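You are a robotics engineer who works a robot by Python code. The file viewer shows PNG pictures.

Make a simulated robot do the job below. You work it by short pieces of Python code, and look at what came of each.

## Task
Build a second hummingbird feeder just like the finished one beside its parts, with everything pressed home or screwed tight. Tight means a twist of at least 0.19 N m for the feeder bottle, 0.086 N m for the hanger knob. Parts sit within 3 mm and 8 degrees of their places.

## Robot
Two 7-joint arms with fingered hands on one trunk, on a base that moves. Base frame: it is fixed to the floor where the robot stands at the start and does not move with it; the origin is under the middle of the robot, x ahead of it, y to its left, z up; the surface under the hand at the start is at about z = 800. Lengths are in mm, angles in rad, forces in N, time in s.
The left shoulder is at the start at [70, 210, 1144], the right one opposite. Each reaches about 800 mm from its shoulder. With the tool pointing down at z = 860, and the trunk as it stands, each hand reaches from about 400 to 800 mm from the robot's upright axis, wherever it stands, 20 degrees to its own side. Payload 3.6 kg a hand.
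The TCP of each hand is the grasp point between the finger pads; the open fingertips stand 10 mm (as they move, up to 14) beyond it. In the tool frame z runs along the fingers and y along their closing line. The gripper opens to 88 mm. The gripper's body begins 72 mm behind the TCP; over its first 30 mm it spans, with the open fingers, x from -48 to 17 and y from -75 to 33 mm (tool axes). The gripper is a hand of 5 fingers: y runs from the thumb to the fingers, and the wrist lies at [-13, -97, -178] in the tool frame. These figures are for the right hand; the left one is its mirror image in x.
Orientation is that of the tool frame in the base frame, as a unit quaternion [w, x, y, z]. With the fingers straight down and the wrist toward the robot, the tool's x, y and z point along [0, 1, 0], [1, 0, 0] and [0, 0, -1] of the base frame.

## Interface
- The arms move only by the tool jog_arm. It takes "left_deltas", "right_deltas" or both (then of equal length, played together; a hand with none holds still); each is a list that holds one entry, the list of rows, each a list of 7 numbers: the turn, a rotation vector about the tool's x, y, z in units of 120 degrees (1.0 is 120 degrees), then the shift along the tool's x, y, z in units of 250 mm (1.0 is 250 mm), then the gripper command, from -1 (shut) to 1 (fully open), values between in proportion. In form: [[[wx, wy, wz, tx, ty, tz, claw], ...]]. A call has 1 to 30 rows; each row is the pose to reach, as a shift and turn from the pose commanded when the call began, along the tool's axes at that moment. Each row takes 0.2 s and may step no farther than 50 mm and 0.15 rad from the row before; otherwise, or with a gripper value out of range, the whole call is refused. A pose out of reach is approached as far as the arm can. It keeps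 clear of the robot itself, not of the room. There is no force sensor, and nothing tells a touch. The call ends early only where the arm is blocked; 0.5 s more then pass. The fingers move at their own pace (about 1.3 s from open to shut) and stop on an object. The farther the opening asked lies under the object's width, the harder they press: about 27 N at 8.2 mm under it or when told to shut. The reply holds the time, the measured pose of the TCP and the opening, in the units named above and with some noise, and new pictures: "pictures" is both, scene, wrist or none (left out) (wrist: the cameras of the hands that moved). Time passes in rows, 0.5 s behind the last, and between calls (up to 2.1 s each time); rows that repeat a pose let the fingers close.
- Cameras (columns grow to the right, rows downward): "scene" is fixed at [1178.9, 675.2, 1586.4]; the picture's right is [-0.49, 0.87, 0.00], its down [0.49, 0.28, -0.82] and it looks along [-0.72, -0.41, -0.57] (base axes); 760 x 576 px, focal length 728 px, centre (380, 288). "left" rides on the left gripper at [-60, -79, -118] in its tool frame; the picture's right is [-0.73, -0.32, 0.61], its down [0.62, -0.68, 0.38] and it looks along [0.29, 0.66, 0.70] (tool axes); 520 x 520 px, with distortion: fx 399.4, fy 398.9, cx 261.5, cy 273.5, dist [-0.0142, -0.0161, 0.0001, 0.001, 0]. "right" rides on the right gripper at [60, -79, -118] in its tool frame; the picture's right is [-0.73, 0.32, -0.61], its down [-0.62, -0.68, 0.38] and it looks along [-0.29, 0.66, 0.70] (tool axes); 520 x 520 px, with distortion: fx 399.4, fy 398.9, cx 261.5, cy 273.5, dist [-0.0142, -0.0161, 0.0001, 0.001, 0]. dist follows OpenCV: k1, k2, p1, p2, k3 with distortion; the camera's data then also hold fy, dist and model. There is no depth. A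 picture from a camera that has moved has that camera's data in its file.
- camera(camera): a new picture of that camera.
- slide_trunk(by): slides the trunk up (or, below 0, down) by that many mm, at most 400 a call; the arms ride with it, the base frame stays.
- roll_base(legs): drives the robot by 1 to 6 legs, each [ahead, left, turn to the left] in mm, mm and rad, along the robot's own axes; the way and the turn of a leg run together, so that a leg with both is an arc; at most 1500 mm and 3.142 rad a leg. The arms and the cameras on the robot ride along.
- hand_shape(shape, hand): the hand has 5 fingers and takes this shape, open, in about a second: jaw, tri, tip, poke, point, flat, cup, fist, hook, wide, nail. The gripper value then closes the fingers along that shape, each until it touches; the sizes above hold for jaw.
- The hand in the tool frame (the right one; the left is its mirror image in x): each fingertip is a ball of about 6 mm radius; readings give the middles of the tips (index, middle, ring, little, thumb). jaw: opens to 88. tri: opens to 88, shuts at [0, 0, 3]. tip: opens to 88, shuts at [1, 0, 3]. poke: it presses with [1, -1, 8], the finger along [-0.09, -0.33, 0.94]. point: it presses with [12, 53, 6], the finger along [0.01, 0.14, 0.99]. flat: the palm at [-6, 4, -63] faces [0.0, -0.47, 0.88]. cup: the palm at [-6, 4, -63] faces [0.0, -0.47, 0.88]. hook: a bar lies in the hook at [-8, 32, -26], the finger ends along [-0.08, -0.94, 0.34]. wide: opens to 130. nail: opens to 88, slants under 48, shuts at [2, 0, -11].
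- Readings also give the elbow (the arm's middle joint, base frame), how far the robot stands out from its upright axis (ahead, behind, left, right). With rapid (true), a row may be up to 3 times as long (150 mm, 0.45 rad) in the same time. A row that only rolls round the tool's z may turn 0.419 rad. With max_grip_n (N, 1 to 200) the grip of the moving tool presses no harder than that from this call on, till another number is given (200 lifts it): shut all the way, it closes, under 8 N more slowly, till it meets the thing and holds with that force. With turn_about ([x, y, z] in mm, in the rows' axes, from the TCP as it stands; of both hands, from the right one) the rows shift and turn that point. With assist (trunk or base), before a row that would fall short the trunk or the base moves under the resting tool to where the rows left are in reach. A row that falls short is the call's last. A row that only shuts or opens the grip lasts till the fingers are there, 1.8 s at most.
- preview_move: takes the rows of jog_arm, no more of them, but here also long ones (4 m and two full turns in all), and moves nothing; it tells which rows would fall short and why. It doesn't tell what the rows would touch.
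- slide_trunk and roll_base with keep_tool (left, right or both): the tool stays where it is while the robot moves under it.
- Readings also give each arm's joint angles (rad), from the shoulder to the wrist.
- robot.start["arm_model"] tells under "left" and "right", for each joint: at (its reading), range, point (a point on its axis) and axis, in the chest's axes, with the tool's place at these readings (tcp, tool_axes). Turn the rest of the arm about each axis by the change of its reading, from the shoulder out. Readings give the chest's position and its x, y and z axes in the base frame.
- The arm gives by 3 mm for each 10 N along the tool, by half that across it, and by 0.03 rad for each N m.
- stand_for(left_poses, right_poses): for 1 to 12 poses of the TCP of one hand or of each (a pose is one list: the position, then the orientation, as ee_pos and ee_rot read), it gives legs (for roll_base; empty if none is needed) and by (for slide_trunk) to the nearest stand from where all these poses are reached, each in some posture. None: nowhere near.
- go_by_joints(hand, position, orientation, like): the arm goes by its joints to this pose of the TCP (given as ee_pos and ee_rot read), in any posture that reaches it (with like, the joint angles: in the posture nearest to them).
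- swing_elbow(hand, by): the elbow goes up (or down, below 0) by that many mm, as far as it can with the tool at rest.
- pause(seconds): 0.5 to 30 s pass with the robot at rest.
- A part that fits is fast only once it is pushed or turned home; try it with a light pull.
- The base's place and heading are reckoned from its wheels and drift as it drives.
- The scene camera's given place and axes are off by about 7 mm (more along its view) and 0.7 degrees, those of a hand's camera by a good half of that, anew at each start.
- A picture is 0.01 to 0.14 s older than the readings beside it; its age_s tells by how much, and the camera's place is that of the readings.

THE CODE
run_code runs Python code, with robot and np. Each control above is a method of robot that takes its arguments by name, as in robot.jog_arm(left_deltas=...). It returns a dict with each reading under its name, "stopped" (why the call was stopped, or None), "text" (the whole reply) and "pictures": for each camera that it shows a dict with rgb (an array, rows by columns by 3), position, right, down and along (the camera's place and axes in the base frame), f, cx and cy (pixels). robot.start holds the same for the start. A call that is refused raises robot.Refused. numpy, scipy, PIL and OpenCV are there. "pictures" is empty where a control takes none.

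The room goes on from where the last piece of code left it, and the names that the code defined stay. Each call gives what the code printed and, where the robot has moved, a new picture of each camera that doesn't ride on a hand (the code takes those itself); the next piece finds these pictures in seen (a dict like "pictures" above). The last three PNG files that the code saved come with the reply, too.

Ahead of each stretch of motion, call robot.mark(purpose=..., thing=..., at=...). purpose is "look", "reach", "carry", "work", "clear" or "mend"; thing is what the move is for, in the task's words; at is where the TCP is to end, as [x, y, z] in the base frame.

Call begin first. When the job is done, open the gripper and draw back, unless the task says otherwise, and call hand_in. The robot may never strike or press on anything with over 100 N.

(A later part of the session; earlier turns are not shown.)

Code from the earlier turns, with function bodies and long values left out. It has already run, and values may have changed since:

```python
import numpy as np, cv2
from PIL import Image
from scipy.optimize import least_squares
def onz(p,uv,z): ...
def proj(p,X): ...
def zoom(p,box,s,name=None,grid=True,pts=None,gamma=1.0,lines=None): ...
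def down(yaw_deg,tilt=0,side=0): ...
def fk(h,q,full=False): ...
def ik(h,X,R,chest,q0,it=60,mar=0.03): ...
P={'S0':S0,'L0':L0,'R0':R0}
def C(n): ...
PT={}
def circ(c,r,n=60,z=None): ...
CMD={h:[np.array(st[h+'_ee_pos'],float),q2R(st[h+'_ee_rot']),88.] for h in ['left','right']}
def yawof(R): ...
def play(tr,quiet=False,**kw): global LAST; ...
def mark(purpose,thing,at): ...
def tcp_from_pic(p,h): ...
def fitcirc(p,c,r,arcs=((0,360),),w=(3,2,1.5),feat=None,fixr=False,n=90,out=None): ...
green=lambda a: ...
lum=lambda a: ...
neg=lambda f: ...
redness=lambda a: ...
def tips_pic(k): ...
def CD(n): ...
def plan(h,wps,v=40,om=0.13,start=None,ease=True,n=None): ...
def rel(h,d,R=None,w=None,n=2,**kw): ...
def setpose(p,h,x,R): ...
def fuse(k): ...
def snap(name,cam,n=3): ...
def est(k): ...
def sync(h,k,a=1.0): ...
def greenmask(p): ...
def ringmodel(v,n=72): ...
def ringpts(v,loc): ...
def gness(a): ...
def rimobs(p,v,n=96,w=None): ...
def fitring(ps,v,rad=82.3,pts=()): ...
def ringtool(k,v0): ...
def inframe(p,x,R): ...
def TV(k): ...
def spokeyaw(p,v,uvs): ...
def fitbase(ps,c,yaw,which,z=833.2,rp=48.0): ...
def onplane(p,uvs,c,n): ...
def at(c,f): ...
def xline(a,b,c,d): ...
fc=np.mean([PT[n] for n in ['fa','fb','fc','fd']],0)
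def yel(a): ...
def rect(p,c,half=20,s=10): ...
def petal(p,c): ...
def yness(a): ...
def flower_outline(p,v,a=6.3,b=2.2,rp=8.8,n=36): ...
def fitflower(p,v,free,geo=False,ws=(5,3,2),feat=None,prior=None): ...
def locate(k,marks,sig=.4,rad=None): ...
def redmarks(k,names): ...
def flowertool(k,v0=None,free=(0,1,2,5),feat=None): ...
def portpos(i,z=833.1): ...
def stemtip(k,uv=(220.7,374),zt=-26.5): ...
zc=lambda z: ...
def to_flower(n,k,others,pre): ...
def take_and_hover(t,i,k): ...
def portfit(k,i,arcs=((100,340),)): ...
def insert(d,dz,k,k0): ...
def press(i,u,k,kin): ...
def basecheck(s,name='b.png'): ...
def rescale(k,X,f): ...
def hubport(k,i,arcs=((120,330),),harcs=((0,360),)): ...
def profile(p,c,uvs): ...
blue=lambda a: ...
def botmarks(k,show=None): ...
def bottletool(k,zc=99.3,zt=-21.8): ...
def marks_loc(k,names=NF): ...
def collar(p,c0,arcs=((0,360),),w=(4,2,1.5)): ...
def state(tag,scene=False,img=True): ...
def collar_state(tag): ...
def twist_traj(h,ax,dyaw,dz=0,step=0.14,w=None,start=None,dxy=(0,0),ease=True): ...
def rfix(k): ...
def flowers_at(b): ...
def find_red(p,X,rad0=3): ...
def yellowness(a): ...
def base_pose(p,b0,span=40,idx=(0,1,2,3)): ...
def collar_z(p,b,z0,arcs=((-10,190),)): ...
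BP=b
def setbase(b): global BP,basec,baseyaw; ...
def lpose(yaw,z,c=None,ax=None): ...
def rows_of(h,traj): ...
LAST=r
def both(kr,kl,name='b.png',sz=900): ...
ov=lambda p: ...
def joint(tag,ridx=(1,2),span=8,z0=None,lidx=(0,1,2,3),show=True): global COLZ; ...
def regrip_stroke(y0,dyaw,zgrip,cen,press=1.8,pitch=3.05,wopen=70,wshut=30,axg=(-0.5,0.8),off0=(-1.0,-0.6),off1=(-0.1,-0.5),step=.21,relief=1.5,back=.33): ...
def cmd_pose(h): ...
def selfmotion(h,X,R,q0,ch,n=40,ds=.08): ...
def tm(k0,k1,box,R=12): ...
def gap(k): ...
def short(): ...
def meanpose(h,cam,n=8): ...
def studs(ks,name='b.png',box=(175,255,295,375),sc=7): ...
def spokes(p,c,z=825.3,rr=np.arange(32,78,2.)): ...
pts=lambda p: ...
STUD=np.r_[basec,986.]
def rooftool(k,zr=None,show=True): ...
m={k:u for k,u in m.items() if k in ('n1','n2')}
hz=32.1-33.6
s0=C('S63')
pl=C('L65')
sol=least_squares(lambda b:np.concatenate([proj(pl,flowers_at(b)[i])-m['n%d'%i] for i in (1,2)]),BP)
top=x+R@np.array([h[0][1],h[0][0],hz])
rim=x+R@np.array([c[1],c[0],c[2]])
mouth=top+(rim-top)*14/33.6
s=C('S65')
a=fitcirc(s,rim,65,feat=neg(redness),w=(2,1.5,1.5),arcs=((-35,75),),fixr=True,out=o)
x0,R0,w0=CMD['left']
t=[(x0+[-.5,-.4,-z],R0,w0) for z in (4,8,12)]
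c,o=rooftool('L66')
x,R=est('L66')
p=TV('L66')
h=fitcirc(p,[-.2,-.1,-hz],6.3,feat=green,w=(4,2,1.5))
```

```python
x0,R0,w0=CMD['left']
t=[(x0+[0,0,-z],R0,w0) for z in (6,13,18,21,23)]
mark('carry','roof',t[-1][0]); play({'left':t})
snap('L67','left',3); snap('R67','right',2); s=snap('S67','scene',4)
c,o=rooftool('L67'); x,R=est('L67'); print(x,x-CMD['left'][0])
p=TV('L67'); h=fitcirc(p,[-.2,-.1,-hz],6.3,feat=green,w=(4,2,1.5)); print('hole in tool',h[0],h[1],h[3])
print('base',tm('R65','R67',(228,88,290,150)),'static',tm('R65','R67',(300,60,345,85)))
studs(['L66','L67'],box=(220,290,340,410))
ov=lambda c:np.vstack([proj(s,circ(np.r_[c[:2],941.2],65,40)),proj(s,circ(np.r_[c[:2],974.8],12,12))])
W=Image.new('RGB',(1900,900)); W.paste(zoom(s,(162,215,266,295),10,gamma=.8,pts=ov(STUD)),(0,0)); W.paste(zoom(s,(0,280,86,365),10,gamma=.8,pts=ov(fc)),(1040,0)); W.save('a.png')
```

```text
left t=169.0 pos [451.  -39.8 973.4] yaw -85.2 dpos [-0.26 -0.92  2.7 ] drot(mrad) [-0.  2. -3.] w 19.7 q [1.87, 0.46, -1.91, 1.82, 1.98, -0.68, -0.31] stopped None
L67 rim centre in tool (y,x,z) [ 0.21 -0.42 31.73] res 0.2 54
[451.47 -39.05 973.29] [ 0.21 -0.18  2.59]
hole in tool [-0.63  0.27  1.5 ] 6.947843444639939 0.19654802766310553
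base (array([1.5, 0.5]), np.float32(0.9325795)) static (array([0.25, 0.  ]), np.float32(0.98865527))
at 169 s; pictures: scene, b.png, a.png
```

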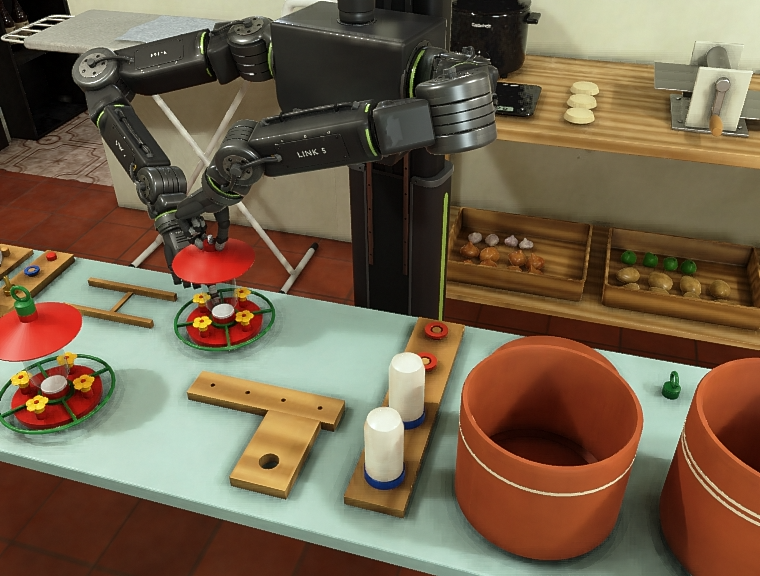

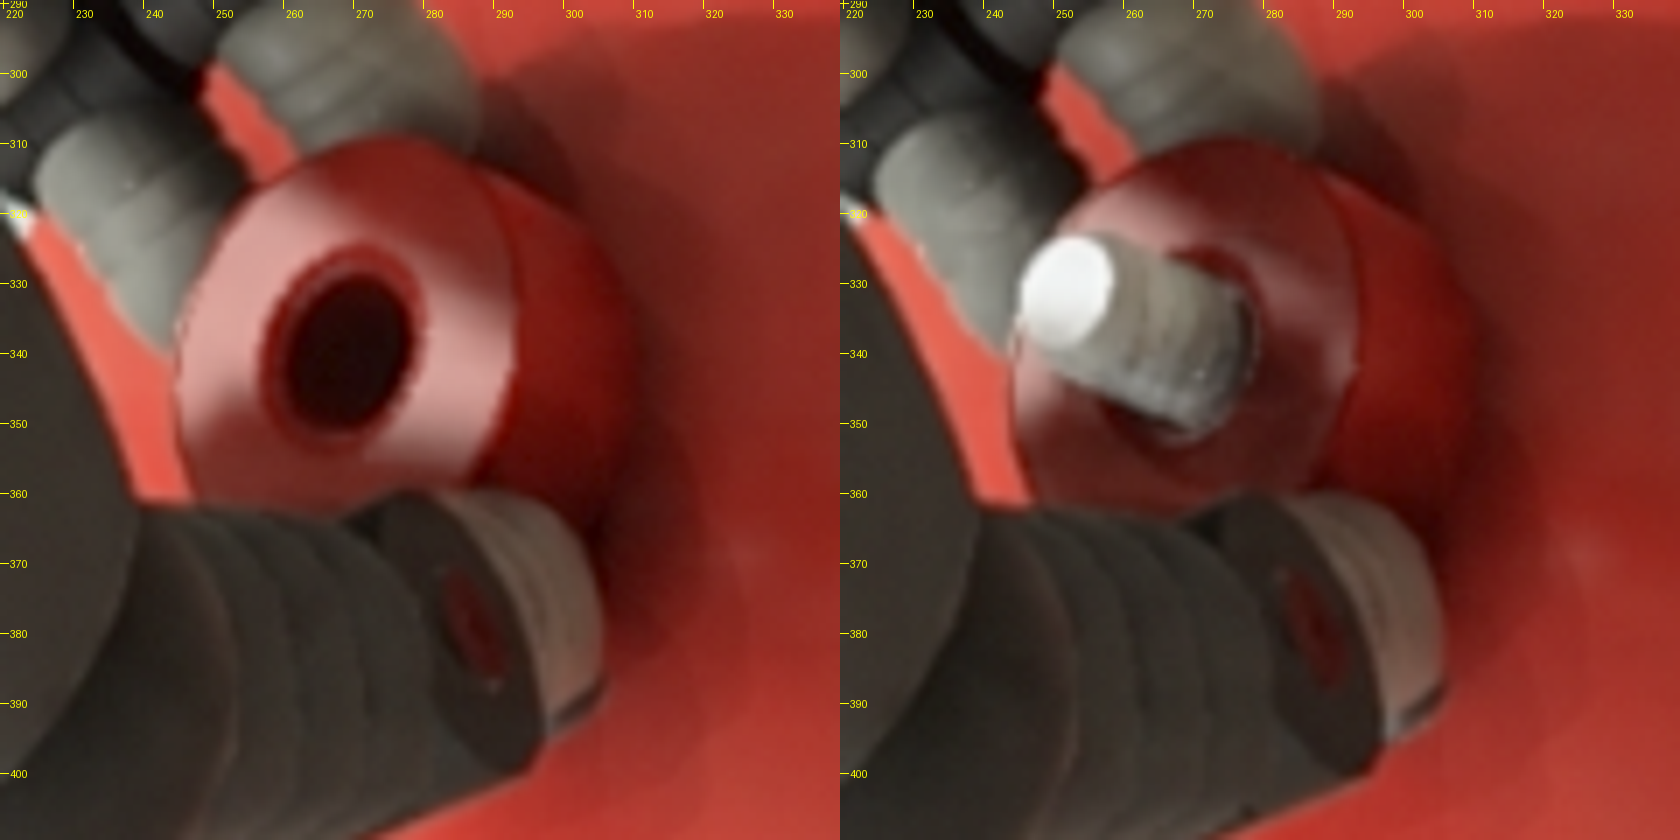

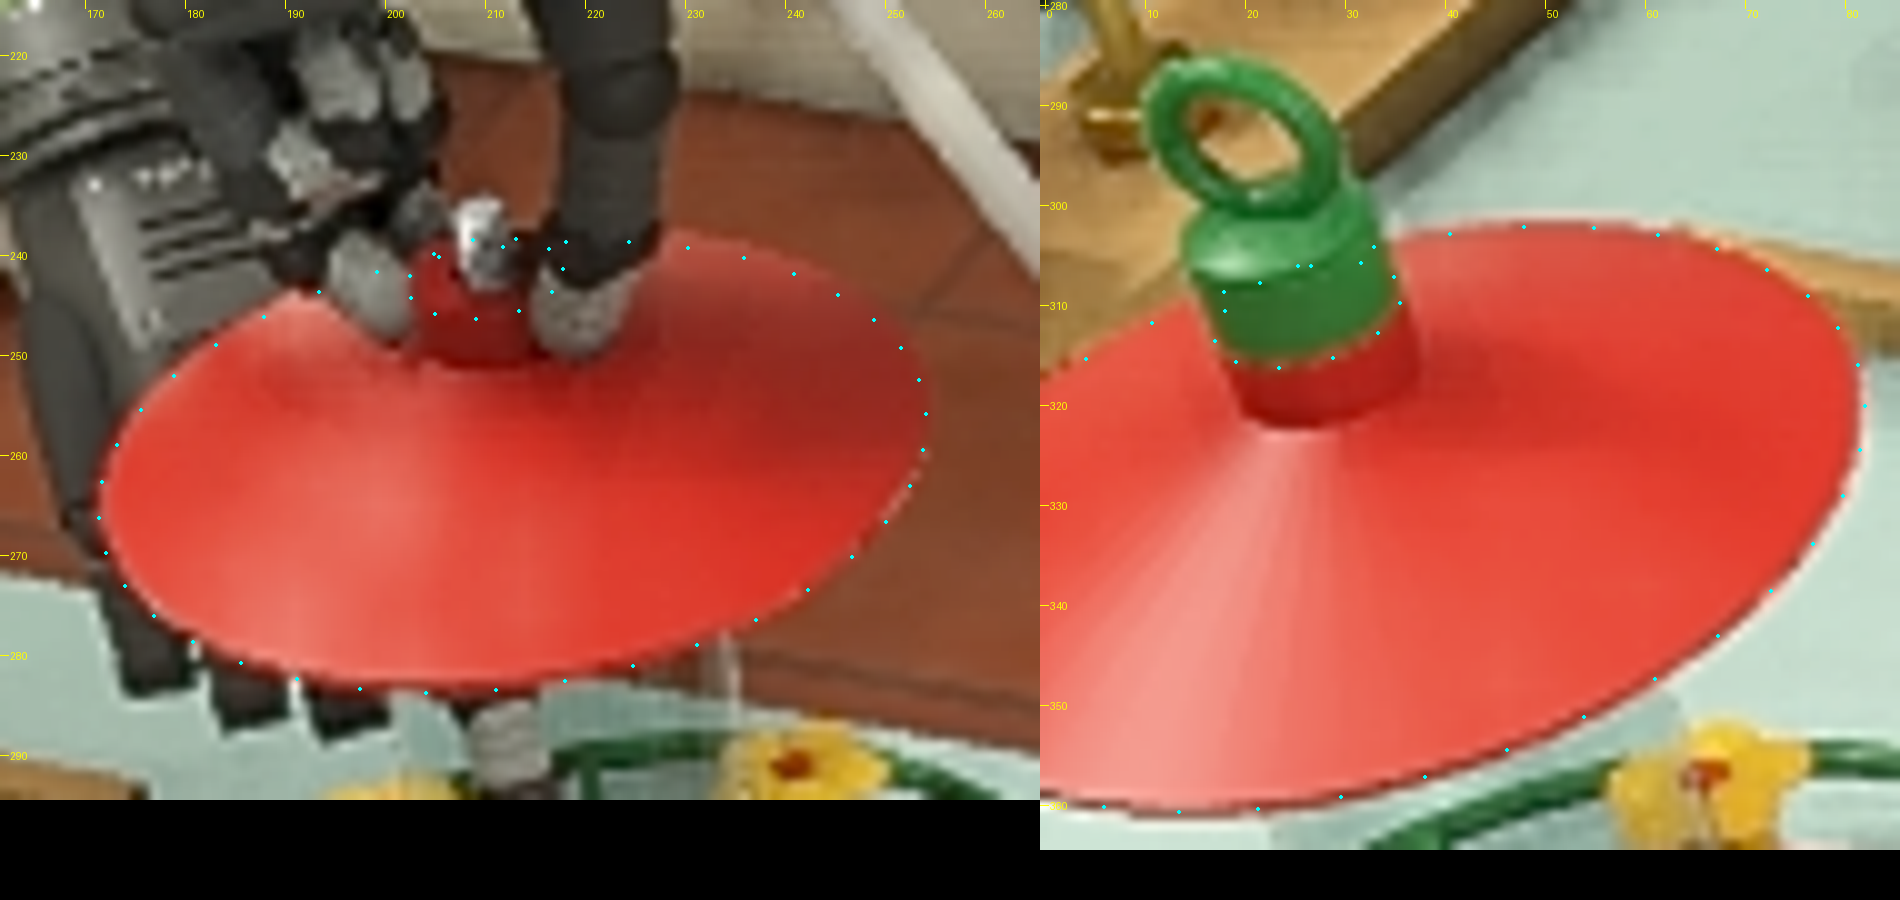

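```python
s=C('S67')
print('top face',onz(s,np.array([[672,386.3]]),816),'bottom',onz(s,np.array([[670,393.6]]),800))
K0=onz(s,np.array([[672,386.3]]),816)[0]
p2=onz(s,np.array([[685,420],[700,381],[725,362],[755,359],[700,470],[740,507]]),960); print(p2)
sol=least_squares(lambda v:np.hypot(p2[:,0]-v[0],p2[:,1]-v[1])-v[2],[470,830,133]); print('pot2',sol.x)
print('table edge',onz(s,np.array([[660,361],[695,366.5],[500,331]]),800))
ov=np.vstack([proj(s,circ(K0,12,12)),proj(s,circ(np.r_[K0[:2],800],12,12)),proj(s,circ(np.r_[sol.x[:2],960],sol.x[2],60)),proj(s,circ(np.array([527,543,960.]),133,60))])
zoom(s,(440,300,760,576),4,'a.png',gamma=.8,pts=ov)
p=TV('L67'); st=fitcirc(p,[0,0,12.7],3,feat=neg(lum),w=(4,2,1.5),fixr=False); print('stud top in tool',st[0],st[1])
x,R=est('L67'); print('stud',x+R@np.array([st[0][1],st[0][0],-12.7]))
for k in ['L0','L1','L2','L3','L4','L5','R53','R54']: print(k,proj(C(k),K0),round(float((K0-C(k)['position'])@C(k)['along'])))
```

```text
top face [[253.12 658.45 816.  ]] bottom [[251.95 658.75 800.  ]]
[[475.62 685.39 960.  ]
 [398.69 689.12 960.  ]
 [346.96 710.78 960.  ]
 [322.75 743.4  960.  ]
 [544.34 713.49 960.  ]
 [575.11 757.73 960.  ]]
pot2 [444.24 832.42 152.2 ]
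table edge [[183.03 629.56 800.  ]
 [170.1  680.98 800.  ]
 [233.47 376.22 800.  ]]
stud top in tool [-0.61 -1.07 12.7 ] 3.0496996181005005
stud [450.38 -38.52 985.99]
L0 [293.36 709.4 ] 317
L1 [200.97 583.39] 261
L2 [303.5  161.55] 229
L3 [ 665.14 -750.76] 200
L4 [ 650.01 -696.75] 200
L5 [-57.54 634.24] 510
R53 [  39.83 -237.08] 433
R54 [  48.08 -245.82] 412
at 169 s; pictures: a.png
```

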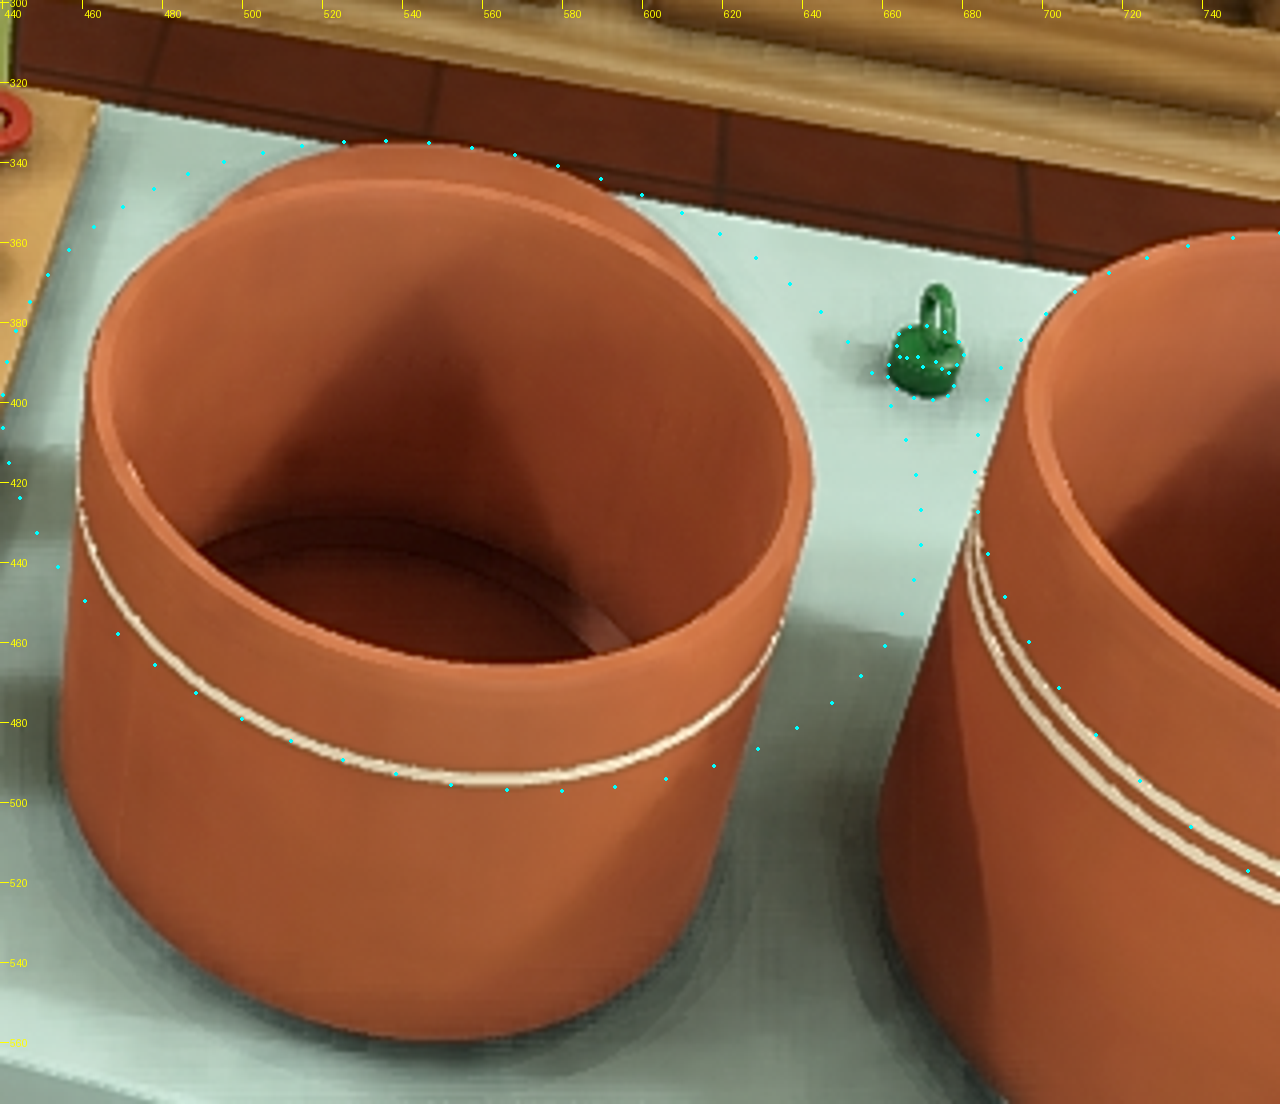

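```python
W=Image.new('RGB',(1560,1560))
for i,k in enumerate(['L0','L1','L2','L3']):
    p=C(k); x,R=est(k); print(k,x,yawof(R),R[:,2]); W.paste(zoom(p,(0,0,520,520),1,pts=proj(p,circ(K0,12,12))).resize((780,780)),(780*(i%2),780*(i//2)))
W.save('a.png')
```

```text
L0 [ 384.76  418.31 1072.04] -0.043046125719969144 [-0. -0. -1.]
L1 [ 634.57  215.1  1038.81] 9.893193482541998 [-0. -0. -1.]
L2 [661.13 210.1  961.36] 14.913902619565768 [-0.   -0.01 -1.  ]
L3 [665.68 208.84 922.54] 14.898483905514967 [-0. -0. -1.]
at 169 s; pictures: a.png
```

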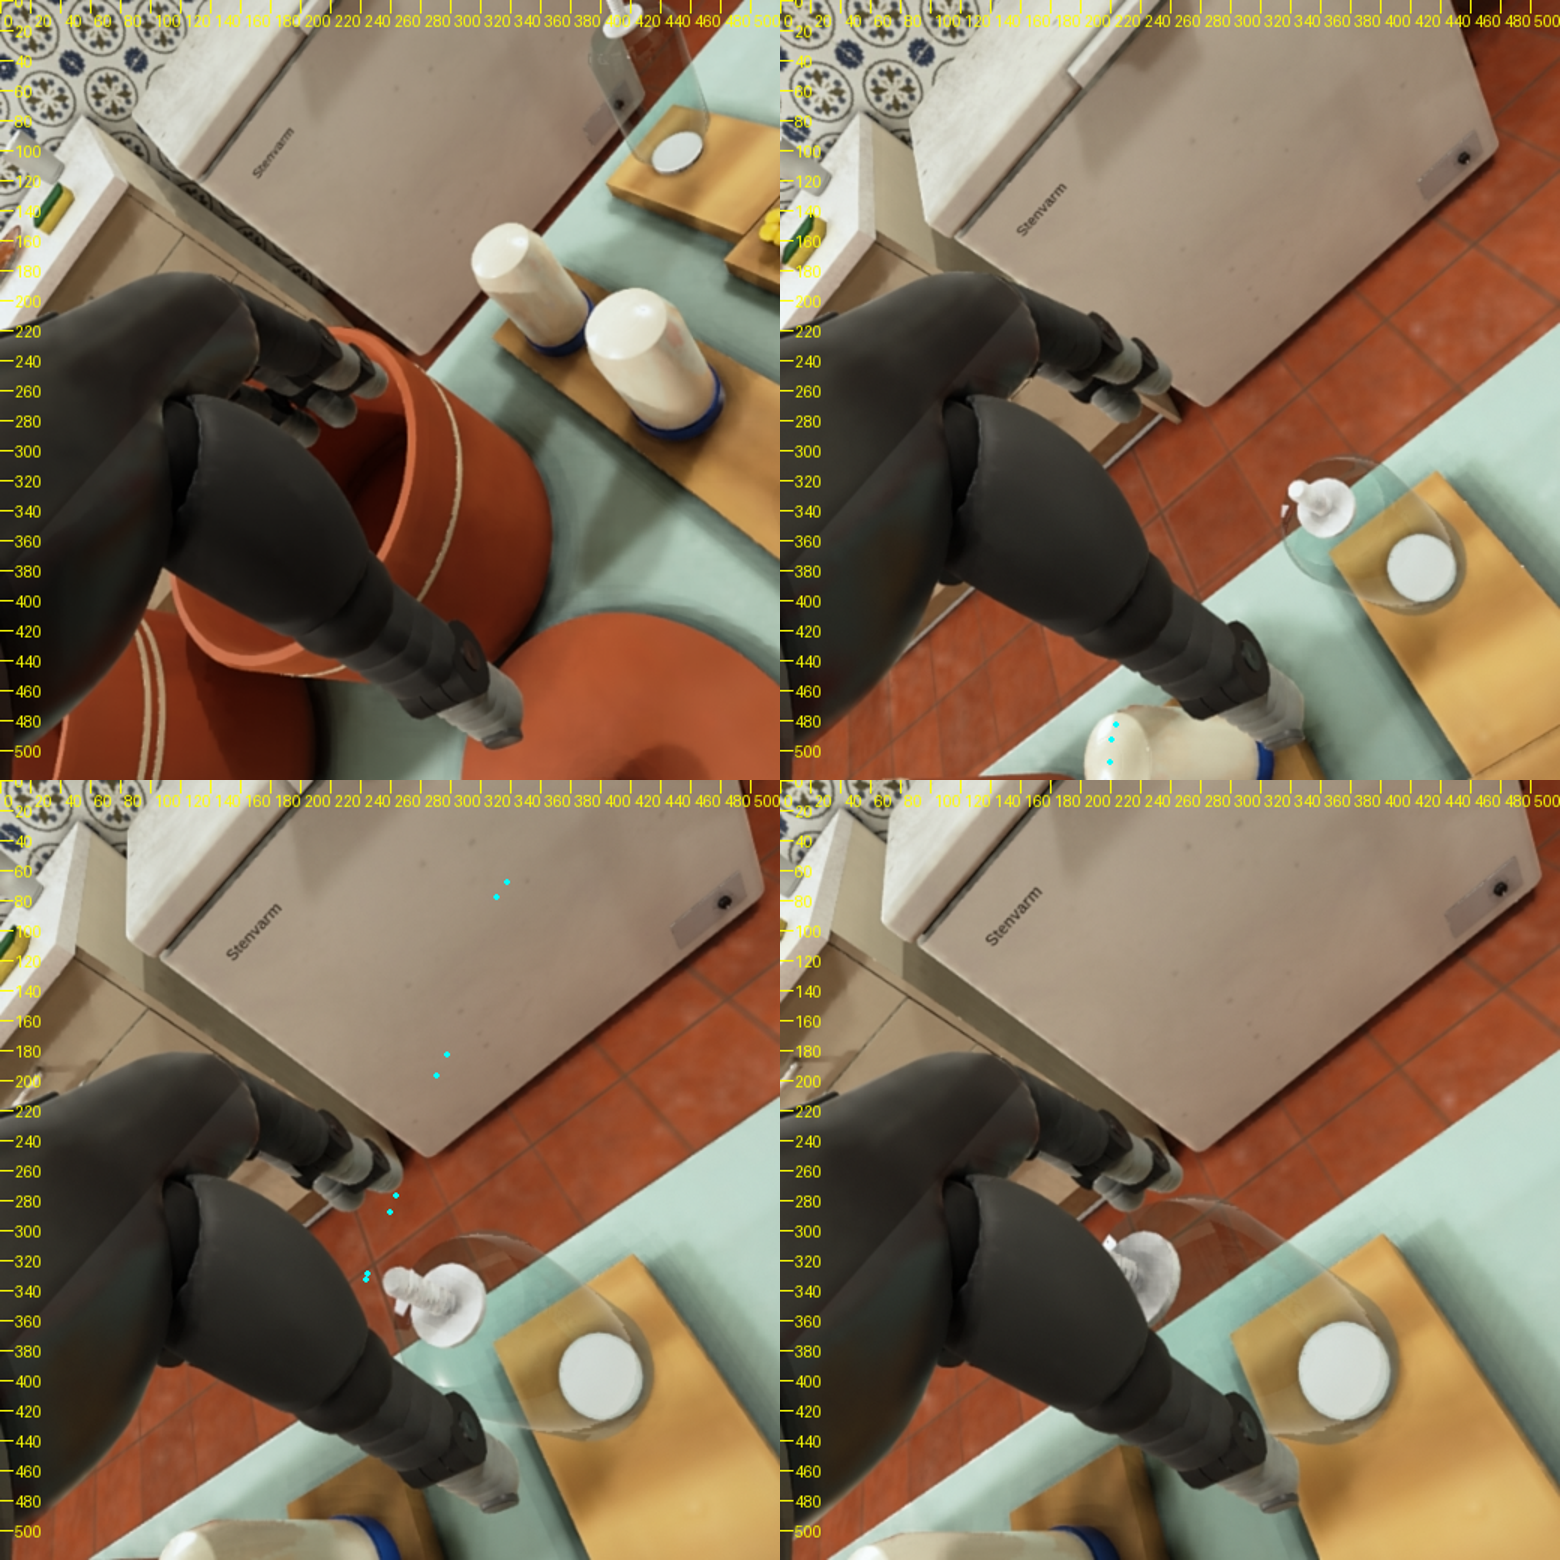

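```python
STUD=np.array([450.9,-38.6,986.]); x0,R0,w0=CMD['left']
KN=np.array([252.6,658.6,816.])
t0=[(x0+[0,0,2.5],R0,38),(x0+[0,0,12],R0,38)]
t=t0+plan('left',[(x0+[0,2,38],None,38),(np.array([440,120,1030.]),down(-62),38),(np.array([375,400,1015.]),down(-8),38),(np.array([272,620,930.]),down(30),38),(np.r_[KN[:2],868],down(35),38)],v=[20,44,46,44,26],start=t0[-1])
print(len(t)); txt=robot.preview_move(left_deltas=[rows_of('left',t)])['text']; print(txt)
ch=np.array(LAST['chest position']); q=np.array(LAST['left_joint angles'])
for x,R,w in t[::3]:
    q,e=ik('left',x,R,ch,q); print(np.round(x),round(yawof(R)),np.round(q,2),round(e,4),np.round(fk('left',q,True)[2][3]+ch))
```

```text
28
every row is in reach
left fingertips at the last pose, as now bent (base frame): [[269.0, 662.0, 865.0], [259.0, 673.0, 865.0], [237.0, 674.0, 923.0], [231.0, 682.0, 928.0], [239.0, 650.0, 866.0]]
[451. -39. 973.] -85 [ 1.87  0.47 -1.91  1.82  1.98 -0.69 -0.32] 0.0001 [ 347.  322. 1220.]
[ 451.  -37. 1006.] -85 [ 1.91  0.48 -1.87  1.81  2.04 -0.75 -0.32] 0.0 [ 341.  325. 1233.]
[ 446.   53. 1027.] -70 [ 2.08  0.77 -1.99  2.03  1.94 -0.73 -0.1 ] 0.0 [ 284.  401. 1253.]
[ 433.  172. 1029.] -52 [ 2.27  1.15 -2.16  2.2   1.8  -0.83  0.05] 0.0001 [ 194.  477. 1229.]
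[ 412.  271. 1025.] -33 [ 2.45  1.52 -2.25  2.28  1.61 -1.05  0.2 ] 0.0 [ 109.  513. 1164.]
[ 385.  368. 1018.] -14 [ 2.55  1.87 -2.2   2.28  1.44 -1.35  0.24] 0.0 [  47.  508. 1079.]
[ 347.  472. 1000.] 3 [ 2.3   2.08 -1.91  2.19  1.35 -1.38  0.19] 0.0003 [ -16.  490. 1055.]
[294. 577. 959.] 20 [ 2.27  2.26 -1.87  2.    1.22 -1.34  0.09] 0.0 [ -56.  463. 1027.]
[264. 637. 911.] 32 [ 2.28  2.33 -1.93  1.85  1.1  -1.23  0.1 ] 0.0008 [ -67.  450. 1013.]
[253. 659. 868.] 35 [ 2.31  2.36 -2.02  1.75  1.05 -1.12  0.08] 0.0001 [ -68.  443. 1003.]
at 169 s; pictures: scene
```

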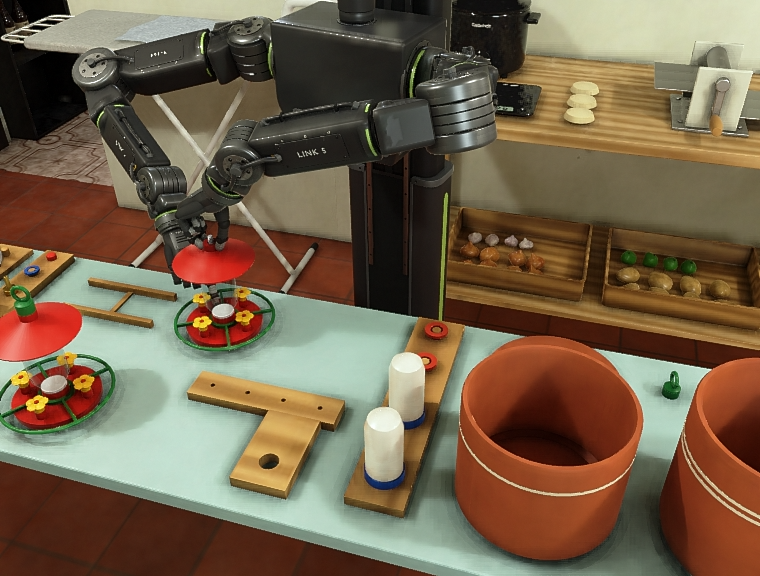

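```python
print('shelf',onz(s,np.array([[600,325],[470,300]]),80),onz(s,np.array([[600,143]]),750))
def roundtrip(yk,back):
    W_=[(x0+[0,2,38],-85),([440,120,1030],-62),([375,400,1015],-8),([272,620,930],yk-5),([*KN[:2],868],yk),([*KN[:2],811],yk),([*KN[:2],868],yk),([272,620,930],yk-5)]+back
    tt=[(np.array(p,float),down(y),38) for p,y in W_]
    print(yk,[b[1] for b in back],robot.preview_move(left_deltas=[rows_of('left',tt)])['text'].split('\n')[0])
roundtrip(35,[([375,400,1015],5),([440,120,1030],15),([451,-38,1015],45),([451,-38,985],45),([451,-38,985],-50),([451,-38,985],-140)])
roundtrip(35,[([375,400,1015],-8),([440,120,1030],-10),([451,-38,1015],45),([451,-38,985],45),([451,-38,985],-50),([451,-38,985],-140)])
q=np.array([2.31,2.36,-2.02,1.75,1.05,-1.12,0.08])
tb=plan('left',[(np.array([272,620,930.]),down(30),38),(np.array([375,400,1015.]),down(0),38),(np.array([440,120,1030.]),down(5),38),(np.array([451,-38,1015.]),down(45),38)],v=44,start=t[-1])
for x,R,w in tb[::2]:
    q,e=ik('left',x,R,ch,q); print(np.round(x),round(yawof(R)),np.round(q,2),round(e,4),np.round(fk('left',q,True)[2][3]+ch))
```

```text
shelf [[-810.24  381.36   80.  ]
 [-734.6   -48.05   80.  ]] [[-701.49  298.74  750.  ]]
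35 [5, 15, 45, 45, -50, -140] every row is in reach
35 [-8, -10, 45, 45, -50, -140] every row is in reach
[257. 651. 885.] 34 [ 2.29  2.35 -1.98  1.79  1.07 -1.16  0.09] 0.0 [ -68.  446. 1007.]
[280. 605. 942.] 27 [ 2.27  2.29 -1.88  1.95  1.14 -1.31  0.14] 0.0006 [ -63.  457. 1021.]
[316. 535. 980.] 17 [ 2.27  2.19 -1.87  2.11  1.23 -1.38  0.21] 0.0006 [ -44.  473. 1038.]
[ 355.  454. 1006.] 7 [ 2.24  2.02 -1.89  2.24  1.31 -1.37  0.35] 0.0 [ -10.  496. 1070.]
[ 384.  372. 1018.] 1 [ 2.26  1.82 -1.97  2.35  1.3  -1.33  0.58] 0.0009 [  39.  512. 1105.]
[ 408.  283. 1024.] 2 [ 2.25  1.48 -2.04  2.44  1.23 -1.31  1.03] 0.0 [ 120.  511. 1169.]
[ 429.  193. 1029.] 4 [ 2.22  1.08 -2.03  2.41  1.21 -1.31  1.44] 0.0 [ 212.  466. 1236.]
[ 440.  116. 1030.] 6 [ 2.17  0.75 -1.97  2.32  1.25 -1.34  1.71] 0.0 [ 278.  396. 1273.]
[ 446.   50. 1027.] 21 [ 2.25  0.37 -2.03  2.14  1.43 -1.38  2.08] 0.0001 [ 309.  294. 1320.]
[ 450.   -7. 1021.] 36 [ 2.3   0.05 -2.09  1.89  1.67 -1.38  2.28] 0.0001 [ 309.  197. 1340.]
[ 451.  -38. 1015.] 45 [ 2.33 -0.13 -2.14  1.73  1.85 -1.38  2.36] 0.0 [ 300.  144. 1340.]
at 169 s; pictures: scene
```

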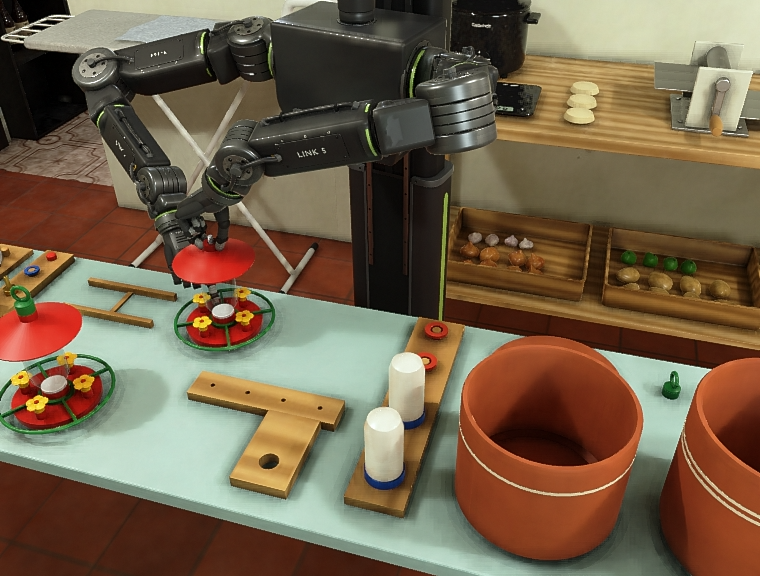

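```python
tc=[(x0+[0,0,2.5],R0,38),(x0+[0,0,10],R0,38),(x0+[0,0,26],R0,38),(x0+[0,1,38],R0,38)]
mark('clear','roof',tc[-1][0]); play({'left':tc})
snap('L68','left',3); snap('R68','right',2)
t=plan('left',[(np.array([440,120,1030.]),down(-62),38),(np.array([375,400,1015.]),down(-8),38),(np.array([272,620,930.]),down(30),38),(np.r_[KN[:2],872],down(35),38)],v=[46,47,44,26])
txt=robot.preview_move(left_deltas=[rows_of('left',t)])['text']; print(len(t),txt)
if txt.startswith('every row') and LAST['left_grip_width']>33:
    mark('reach','hanger knob',t[-1][0]); play({'left':t}); print([l for l in LAST['text'].split('\n') if 'reach' in l or 'elbow' in l or 'chest p' in l])
    snap('L69','left',4); s=snap('S69','scene',4); snap('R69','right',2); both('L68','L69')
    pl=C('L69'); zoom(pl,(240,280,400,440),6,'a.png',gamma=.7,pts=np.vstack([proj(pl,circ(KN,12,24)),proj(pl,circ(KN-[0,0,16],12,24))]))
```

```text
left t=170.4 pos [ 451.1  -36.8 1008.8] yaw -85.2 dpos [-0.16  1.08  0.1 ] drot(mrad) [-0.  2. -3.] w 37.4 q [1.91, 0.48, -1.85, 1.82, 2.03, -0.77, -0.31] stopped None
22 every row is in reach
left fingertips at the last pose, as now bent (base frame): [[276.0, 667.0, 869.0], [269.0, 679.0, 869.0], [236.0, 673.0, 922.0], [230.0, 679.0, 925.0], [231.0, 645.0, 870.0]]
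left t=176.2 pos [252.  660.5 872.5] yaw 35.1 dpos [-0.6  1.9  0.5] drot(mrad) [ 1. -3.  1.] w 37.9 q [1.92, 2.25, -1.96, 1.77, 1.2, -0.87, 0.23] stopped None
['left_elbow: [-84.9, 468.8, 1072.5]', 'right_elbow: [214.6, -478.7, 1086.6]', 'chest position: [-0.3, 0.8, 1142.7]']
at 176 s; pictures: scene, b.png, a.png
```

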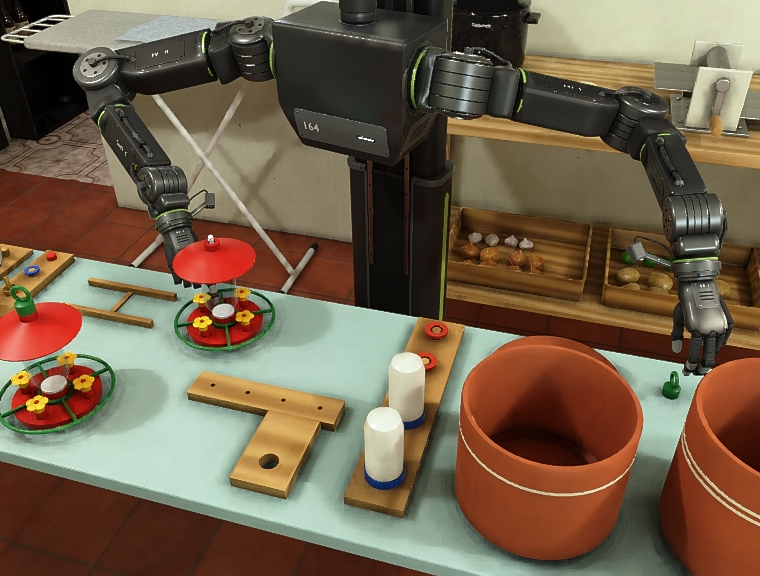

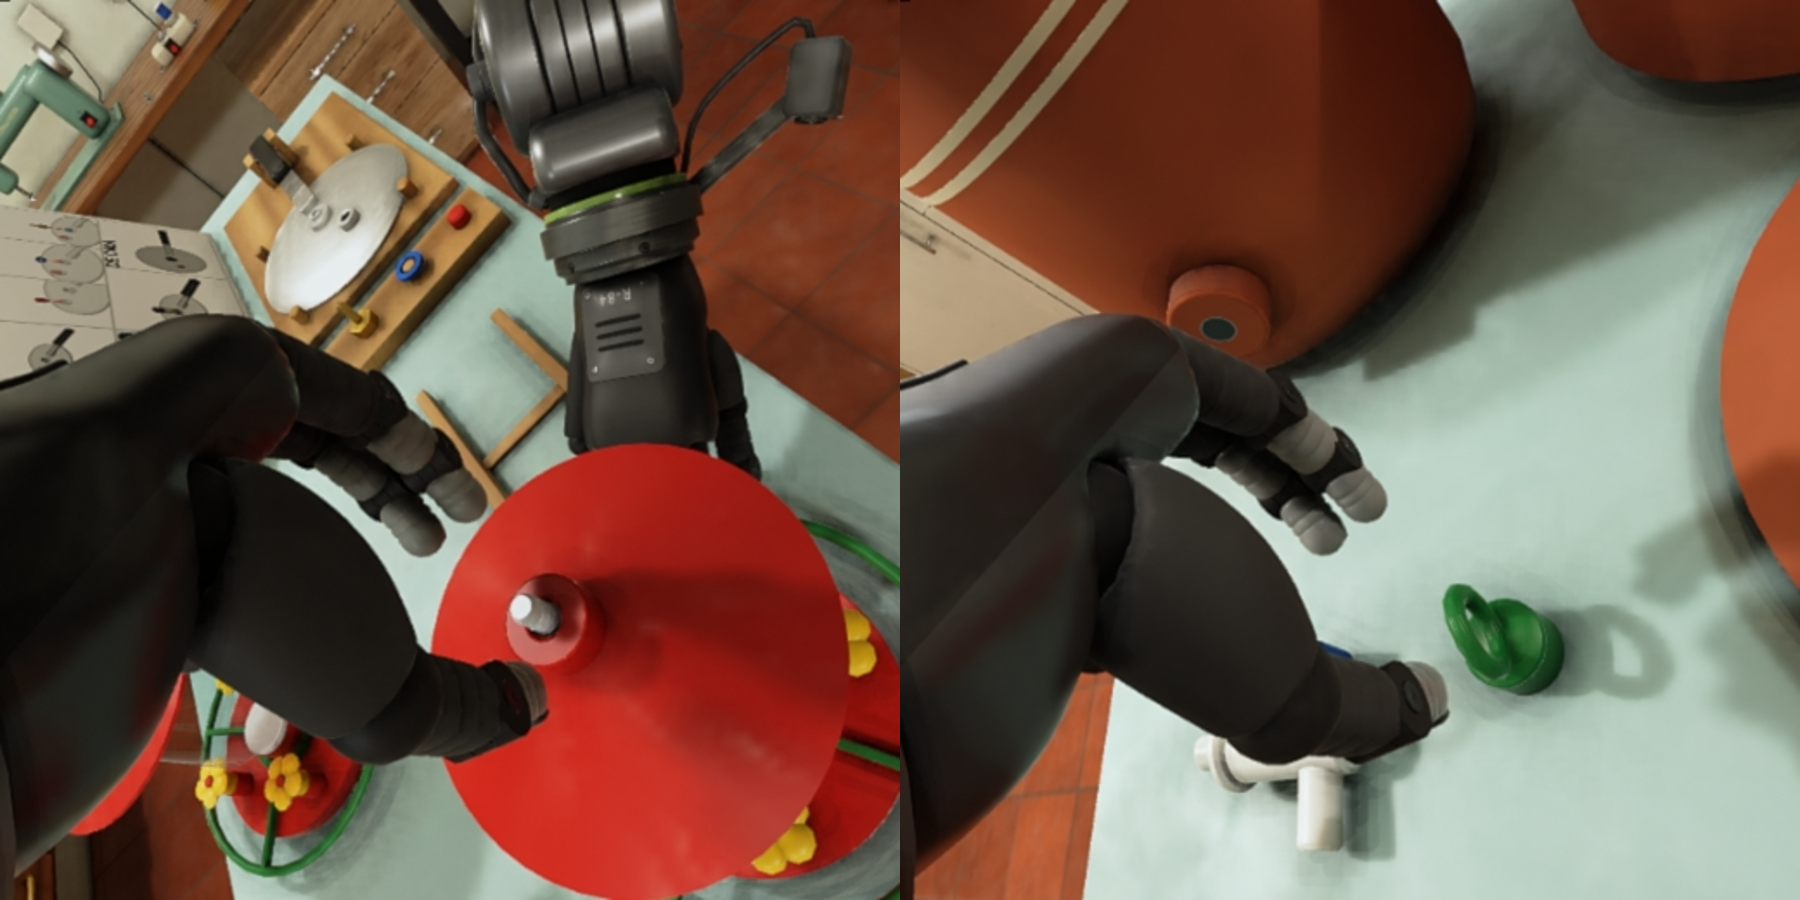

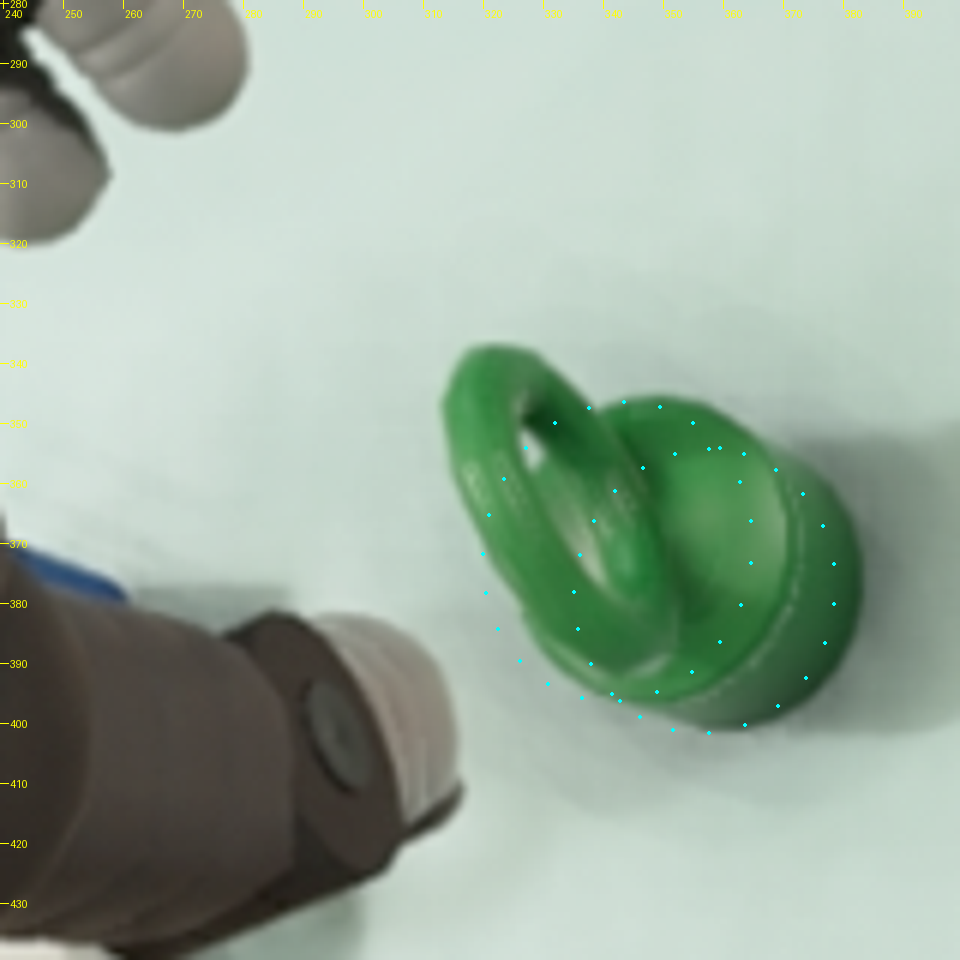

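```python
pl=C('L69'); x,R=est('L69'); print('tcp',x,x-CMD['left'][0])
tap=onz(pl,np.array([[173,432],[257,445],[255,490],[232,490],[260,379],[243,372]]),812); print(tap,(tap-x)@R)
az0=np.degrees(np.arctan2(*(pl['position']-KN)[1::-1])); print('camera azimuth',az0)
o=[]; a=fitcirc(pl,np.r_[KN[:2]+[1,-2],800.3],12,feat=neg(gness),w=(5,3,2),arcs=((az0-75,az0+75),),out=o); print('bottom',a[0],a[1],a[3])
b_=fitcirc(pl,np.r_[KN[:2]+[1,-2],800.3],12,feat=lum,w=(5,3,2),arcs=((az0-75,az0+75),),out=o); print('bottom',b_[0],b_[1],b_[3])
kc=b_[0]; kr=b_[1]
rimpts=np.array([[372.3,365],[371.5,378],[367.5,387],[359,394.5],[349,397.2],[340,395.5],[331,389],[345,345.3],[355,346.3],[364,351]])
for z in (812,813,814,815,816):
    X=onz(pl,rimpts,z); sol=least_squares(lambda v:np.hypot(X[:,0]-v[0],X[:,1]-v[1])-v[2],[*kc[:2],12]); print(z,sol.x,np.abs(sol.fun).max())
zoom(pl,(300,325,400,415),10,'a.png',gamma=.7,pts=np.vstack(o+[rimpts]))
```

```text
tcp [252.34 660.49 872.13] [-0.26  1.89  0.13]
[[211.24 775.43 812.  ]
 [212.9  706.79 812.  ]
 [191.9  703.89 812.  ]
 [188.96 719.05 812.  ]
 [247.3  711.51 812.  ]
 [250.81 725.15 812.  ]] [[117.79  32.14  60.09]
 [ 60.63  -5.9   60.05]
 [ 70.3  -24.77  59.98]
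 [ 84.4  -18.47  59.98]
 [ 44.75  24.97  60.16]
 [ 53.9   35.68  60.18]]
camera azimuth -110.11869106089307
bottom [253.24 656.43 800.3 ] 12.193483654777225 0.03305885811694864
bottom [253.18 656.4  800.3 ] 12.363868402878667 0.03456705441252783
812 [253.59 657.24  12.65] 0.345801963364897
813 [253.39 656.72  12.58] 0.34387953767684465
814 [253.19 656.2   12.51] 0.3419570609898557
815 [252.99 655.69  12.44] 0.340034711801966
816 [252.8  655.17  12.37] 0.3381123163296369
at 176 s; pictures: a.png
```

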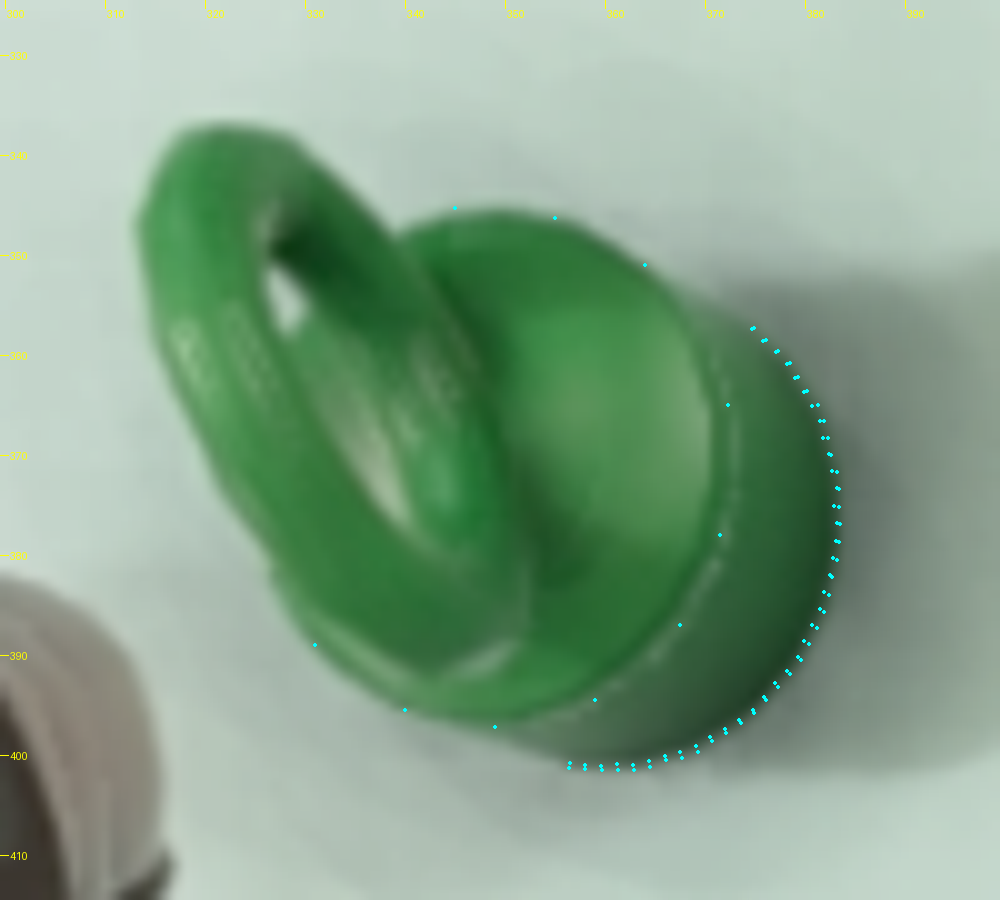

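```python
KN=np.array([253.2,656.4,800.]); R1=down(45); x0,R0,w0=CMD['left']
off=np.array([-.2,1.2,0.5])
xg=np.r_[KN[:2],810.9]-R1@np.array([-.1,-.1,0])-off
t=plan('left',[(xg+[0,0,32],down(43),38),(xg,R1,38)],v=[16,11]); t+=[(xg,R1,38)]
txt=robot.preview_move(left_deltas=[rows_of('left',t)])['text']; print(len(t),txt)
mark('reach','hanger knob',xg+off); play({'left':t})
snap('L70','left',3); pl=C('L70'); x,R=est('L70'); print('tcp',x,x-CMD['left'][0])
az0=np.degrees(np.arctan2(*(pl['position']-KN)[1::-1])); o=[]
b_=fitcirc(pl,np.r_[KN[:2],800.3],12.3,feat=neg(gness),w=(6,3,2),arcs=((az0-20,az0+75),),out=o,fixr=True); print('bottom',b_[0],b_[3],(b_[0]-x)@R)
zoom(pl,(130,220,390,480),4,'a.png',gamma=.7,pts=np.vstack(o+[proj(pl,circ(np.r_[b_[0][:2],813.7],12.3,24))]))
```

```text
8 every row is in reach
left fingertips at the last pose, as now bent (base frame): [[276.0, 668.0, 807.0], [266.0, 678.0, 807.0], [234.0, 666.0, 856.0], [226.0, 672.0, 862.0], [235.0, 638.0, 808.0]]
left t=178.0 pos [254.6 653.9 810.3] yaw 45.0 dpos [ 1.2  -1.44 -0.1 ] drot(mrad) [-4. -0. -0.] w 37.9 q [2.01, 2.24, -2.18, 1.75, 0.92, -0.8, 0.57] stopped None
tcp [254.2  654.91 810.61] [ 0.8  -0.43  0.21]
bottom [253.81 655.88 800.3 ] 0.05038318302390632 [ 0.99  0.44 10.31]
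at 178 s; pictures: scene, a.png
```

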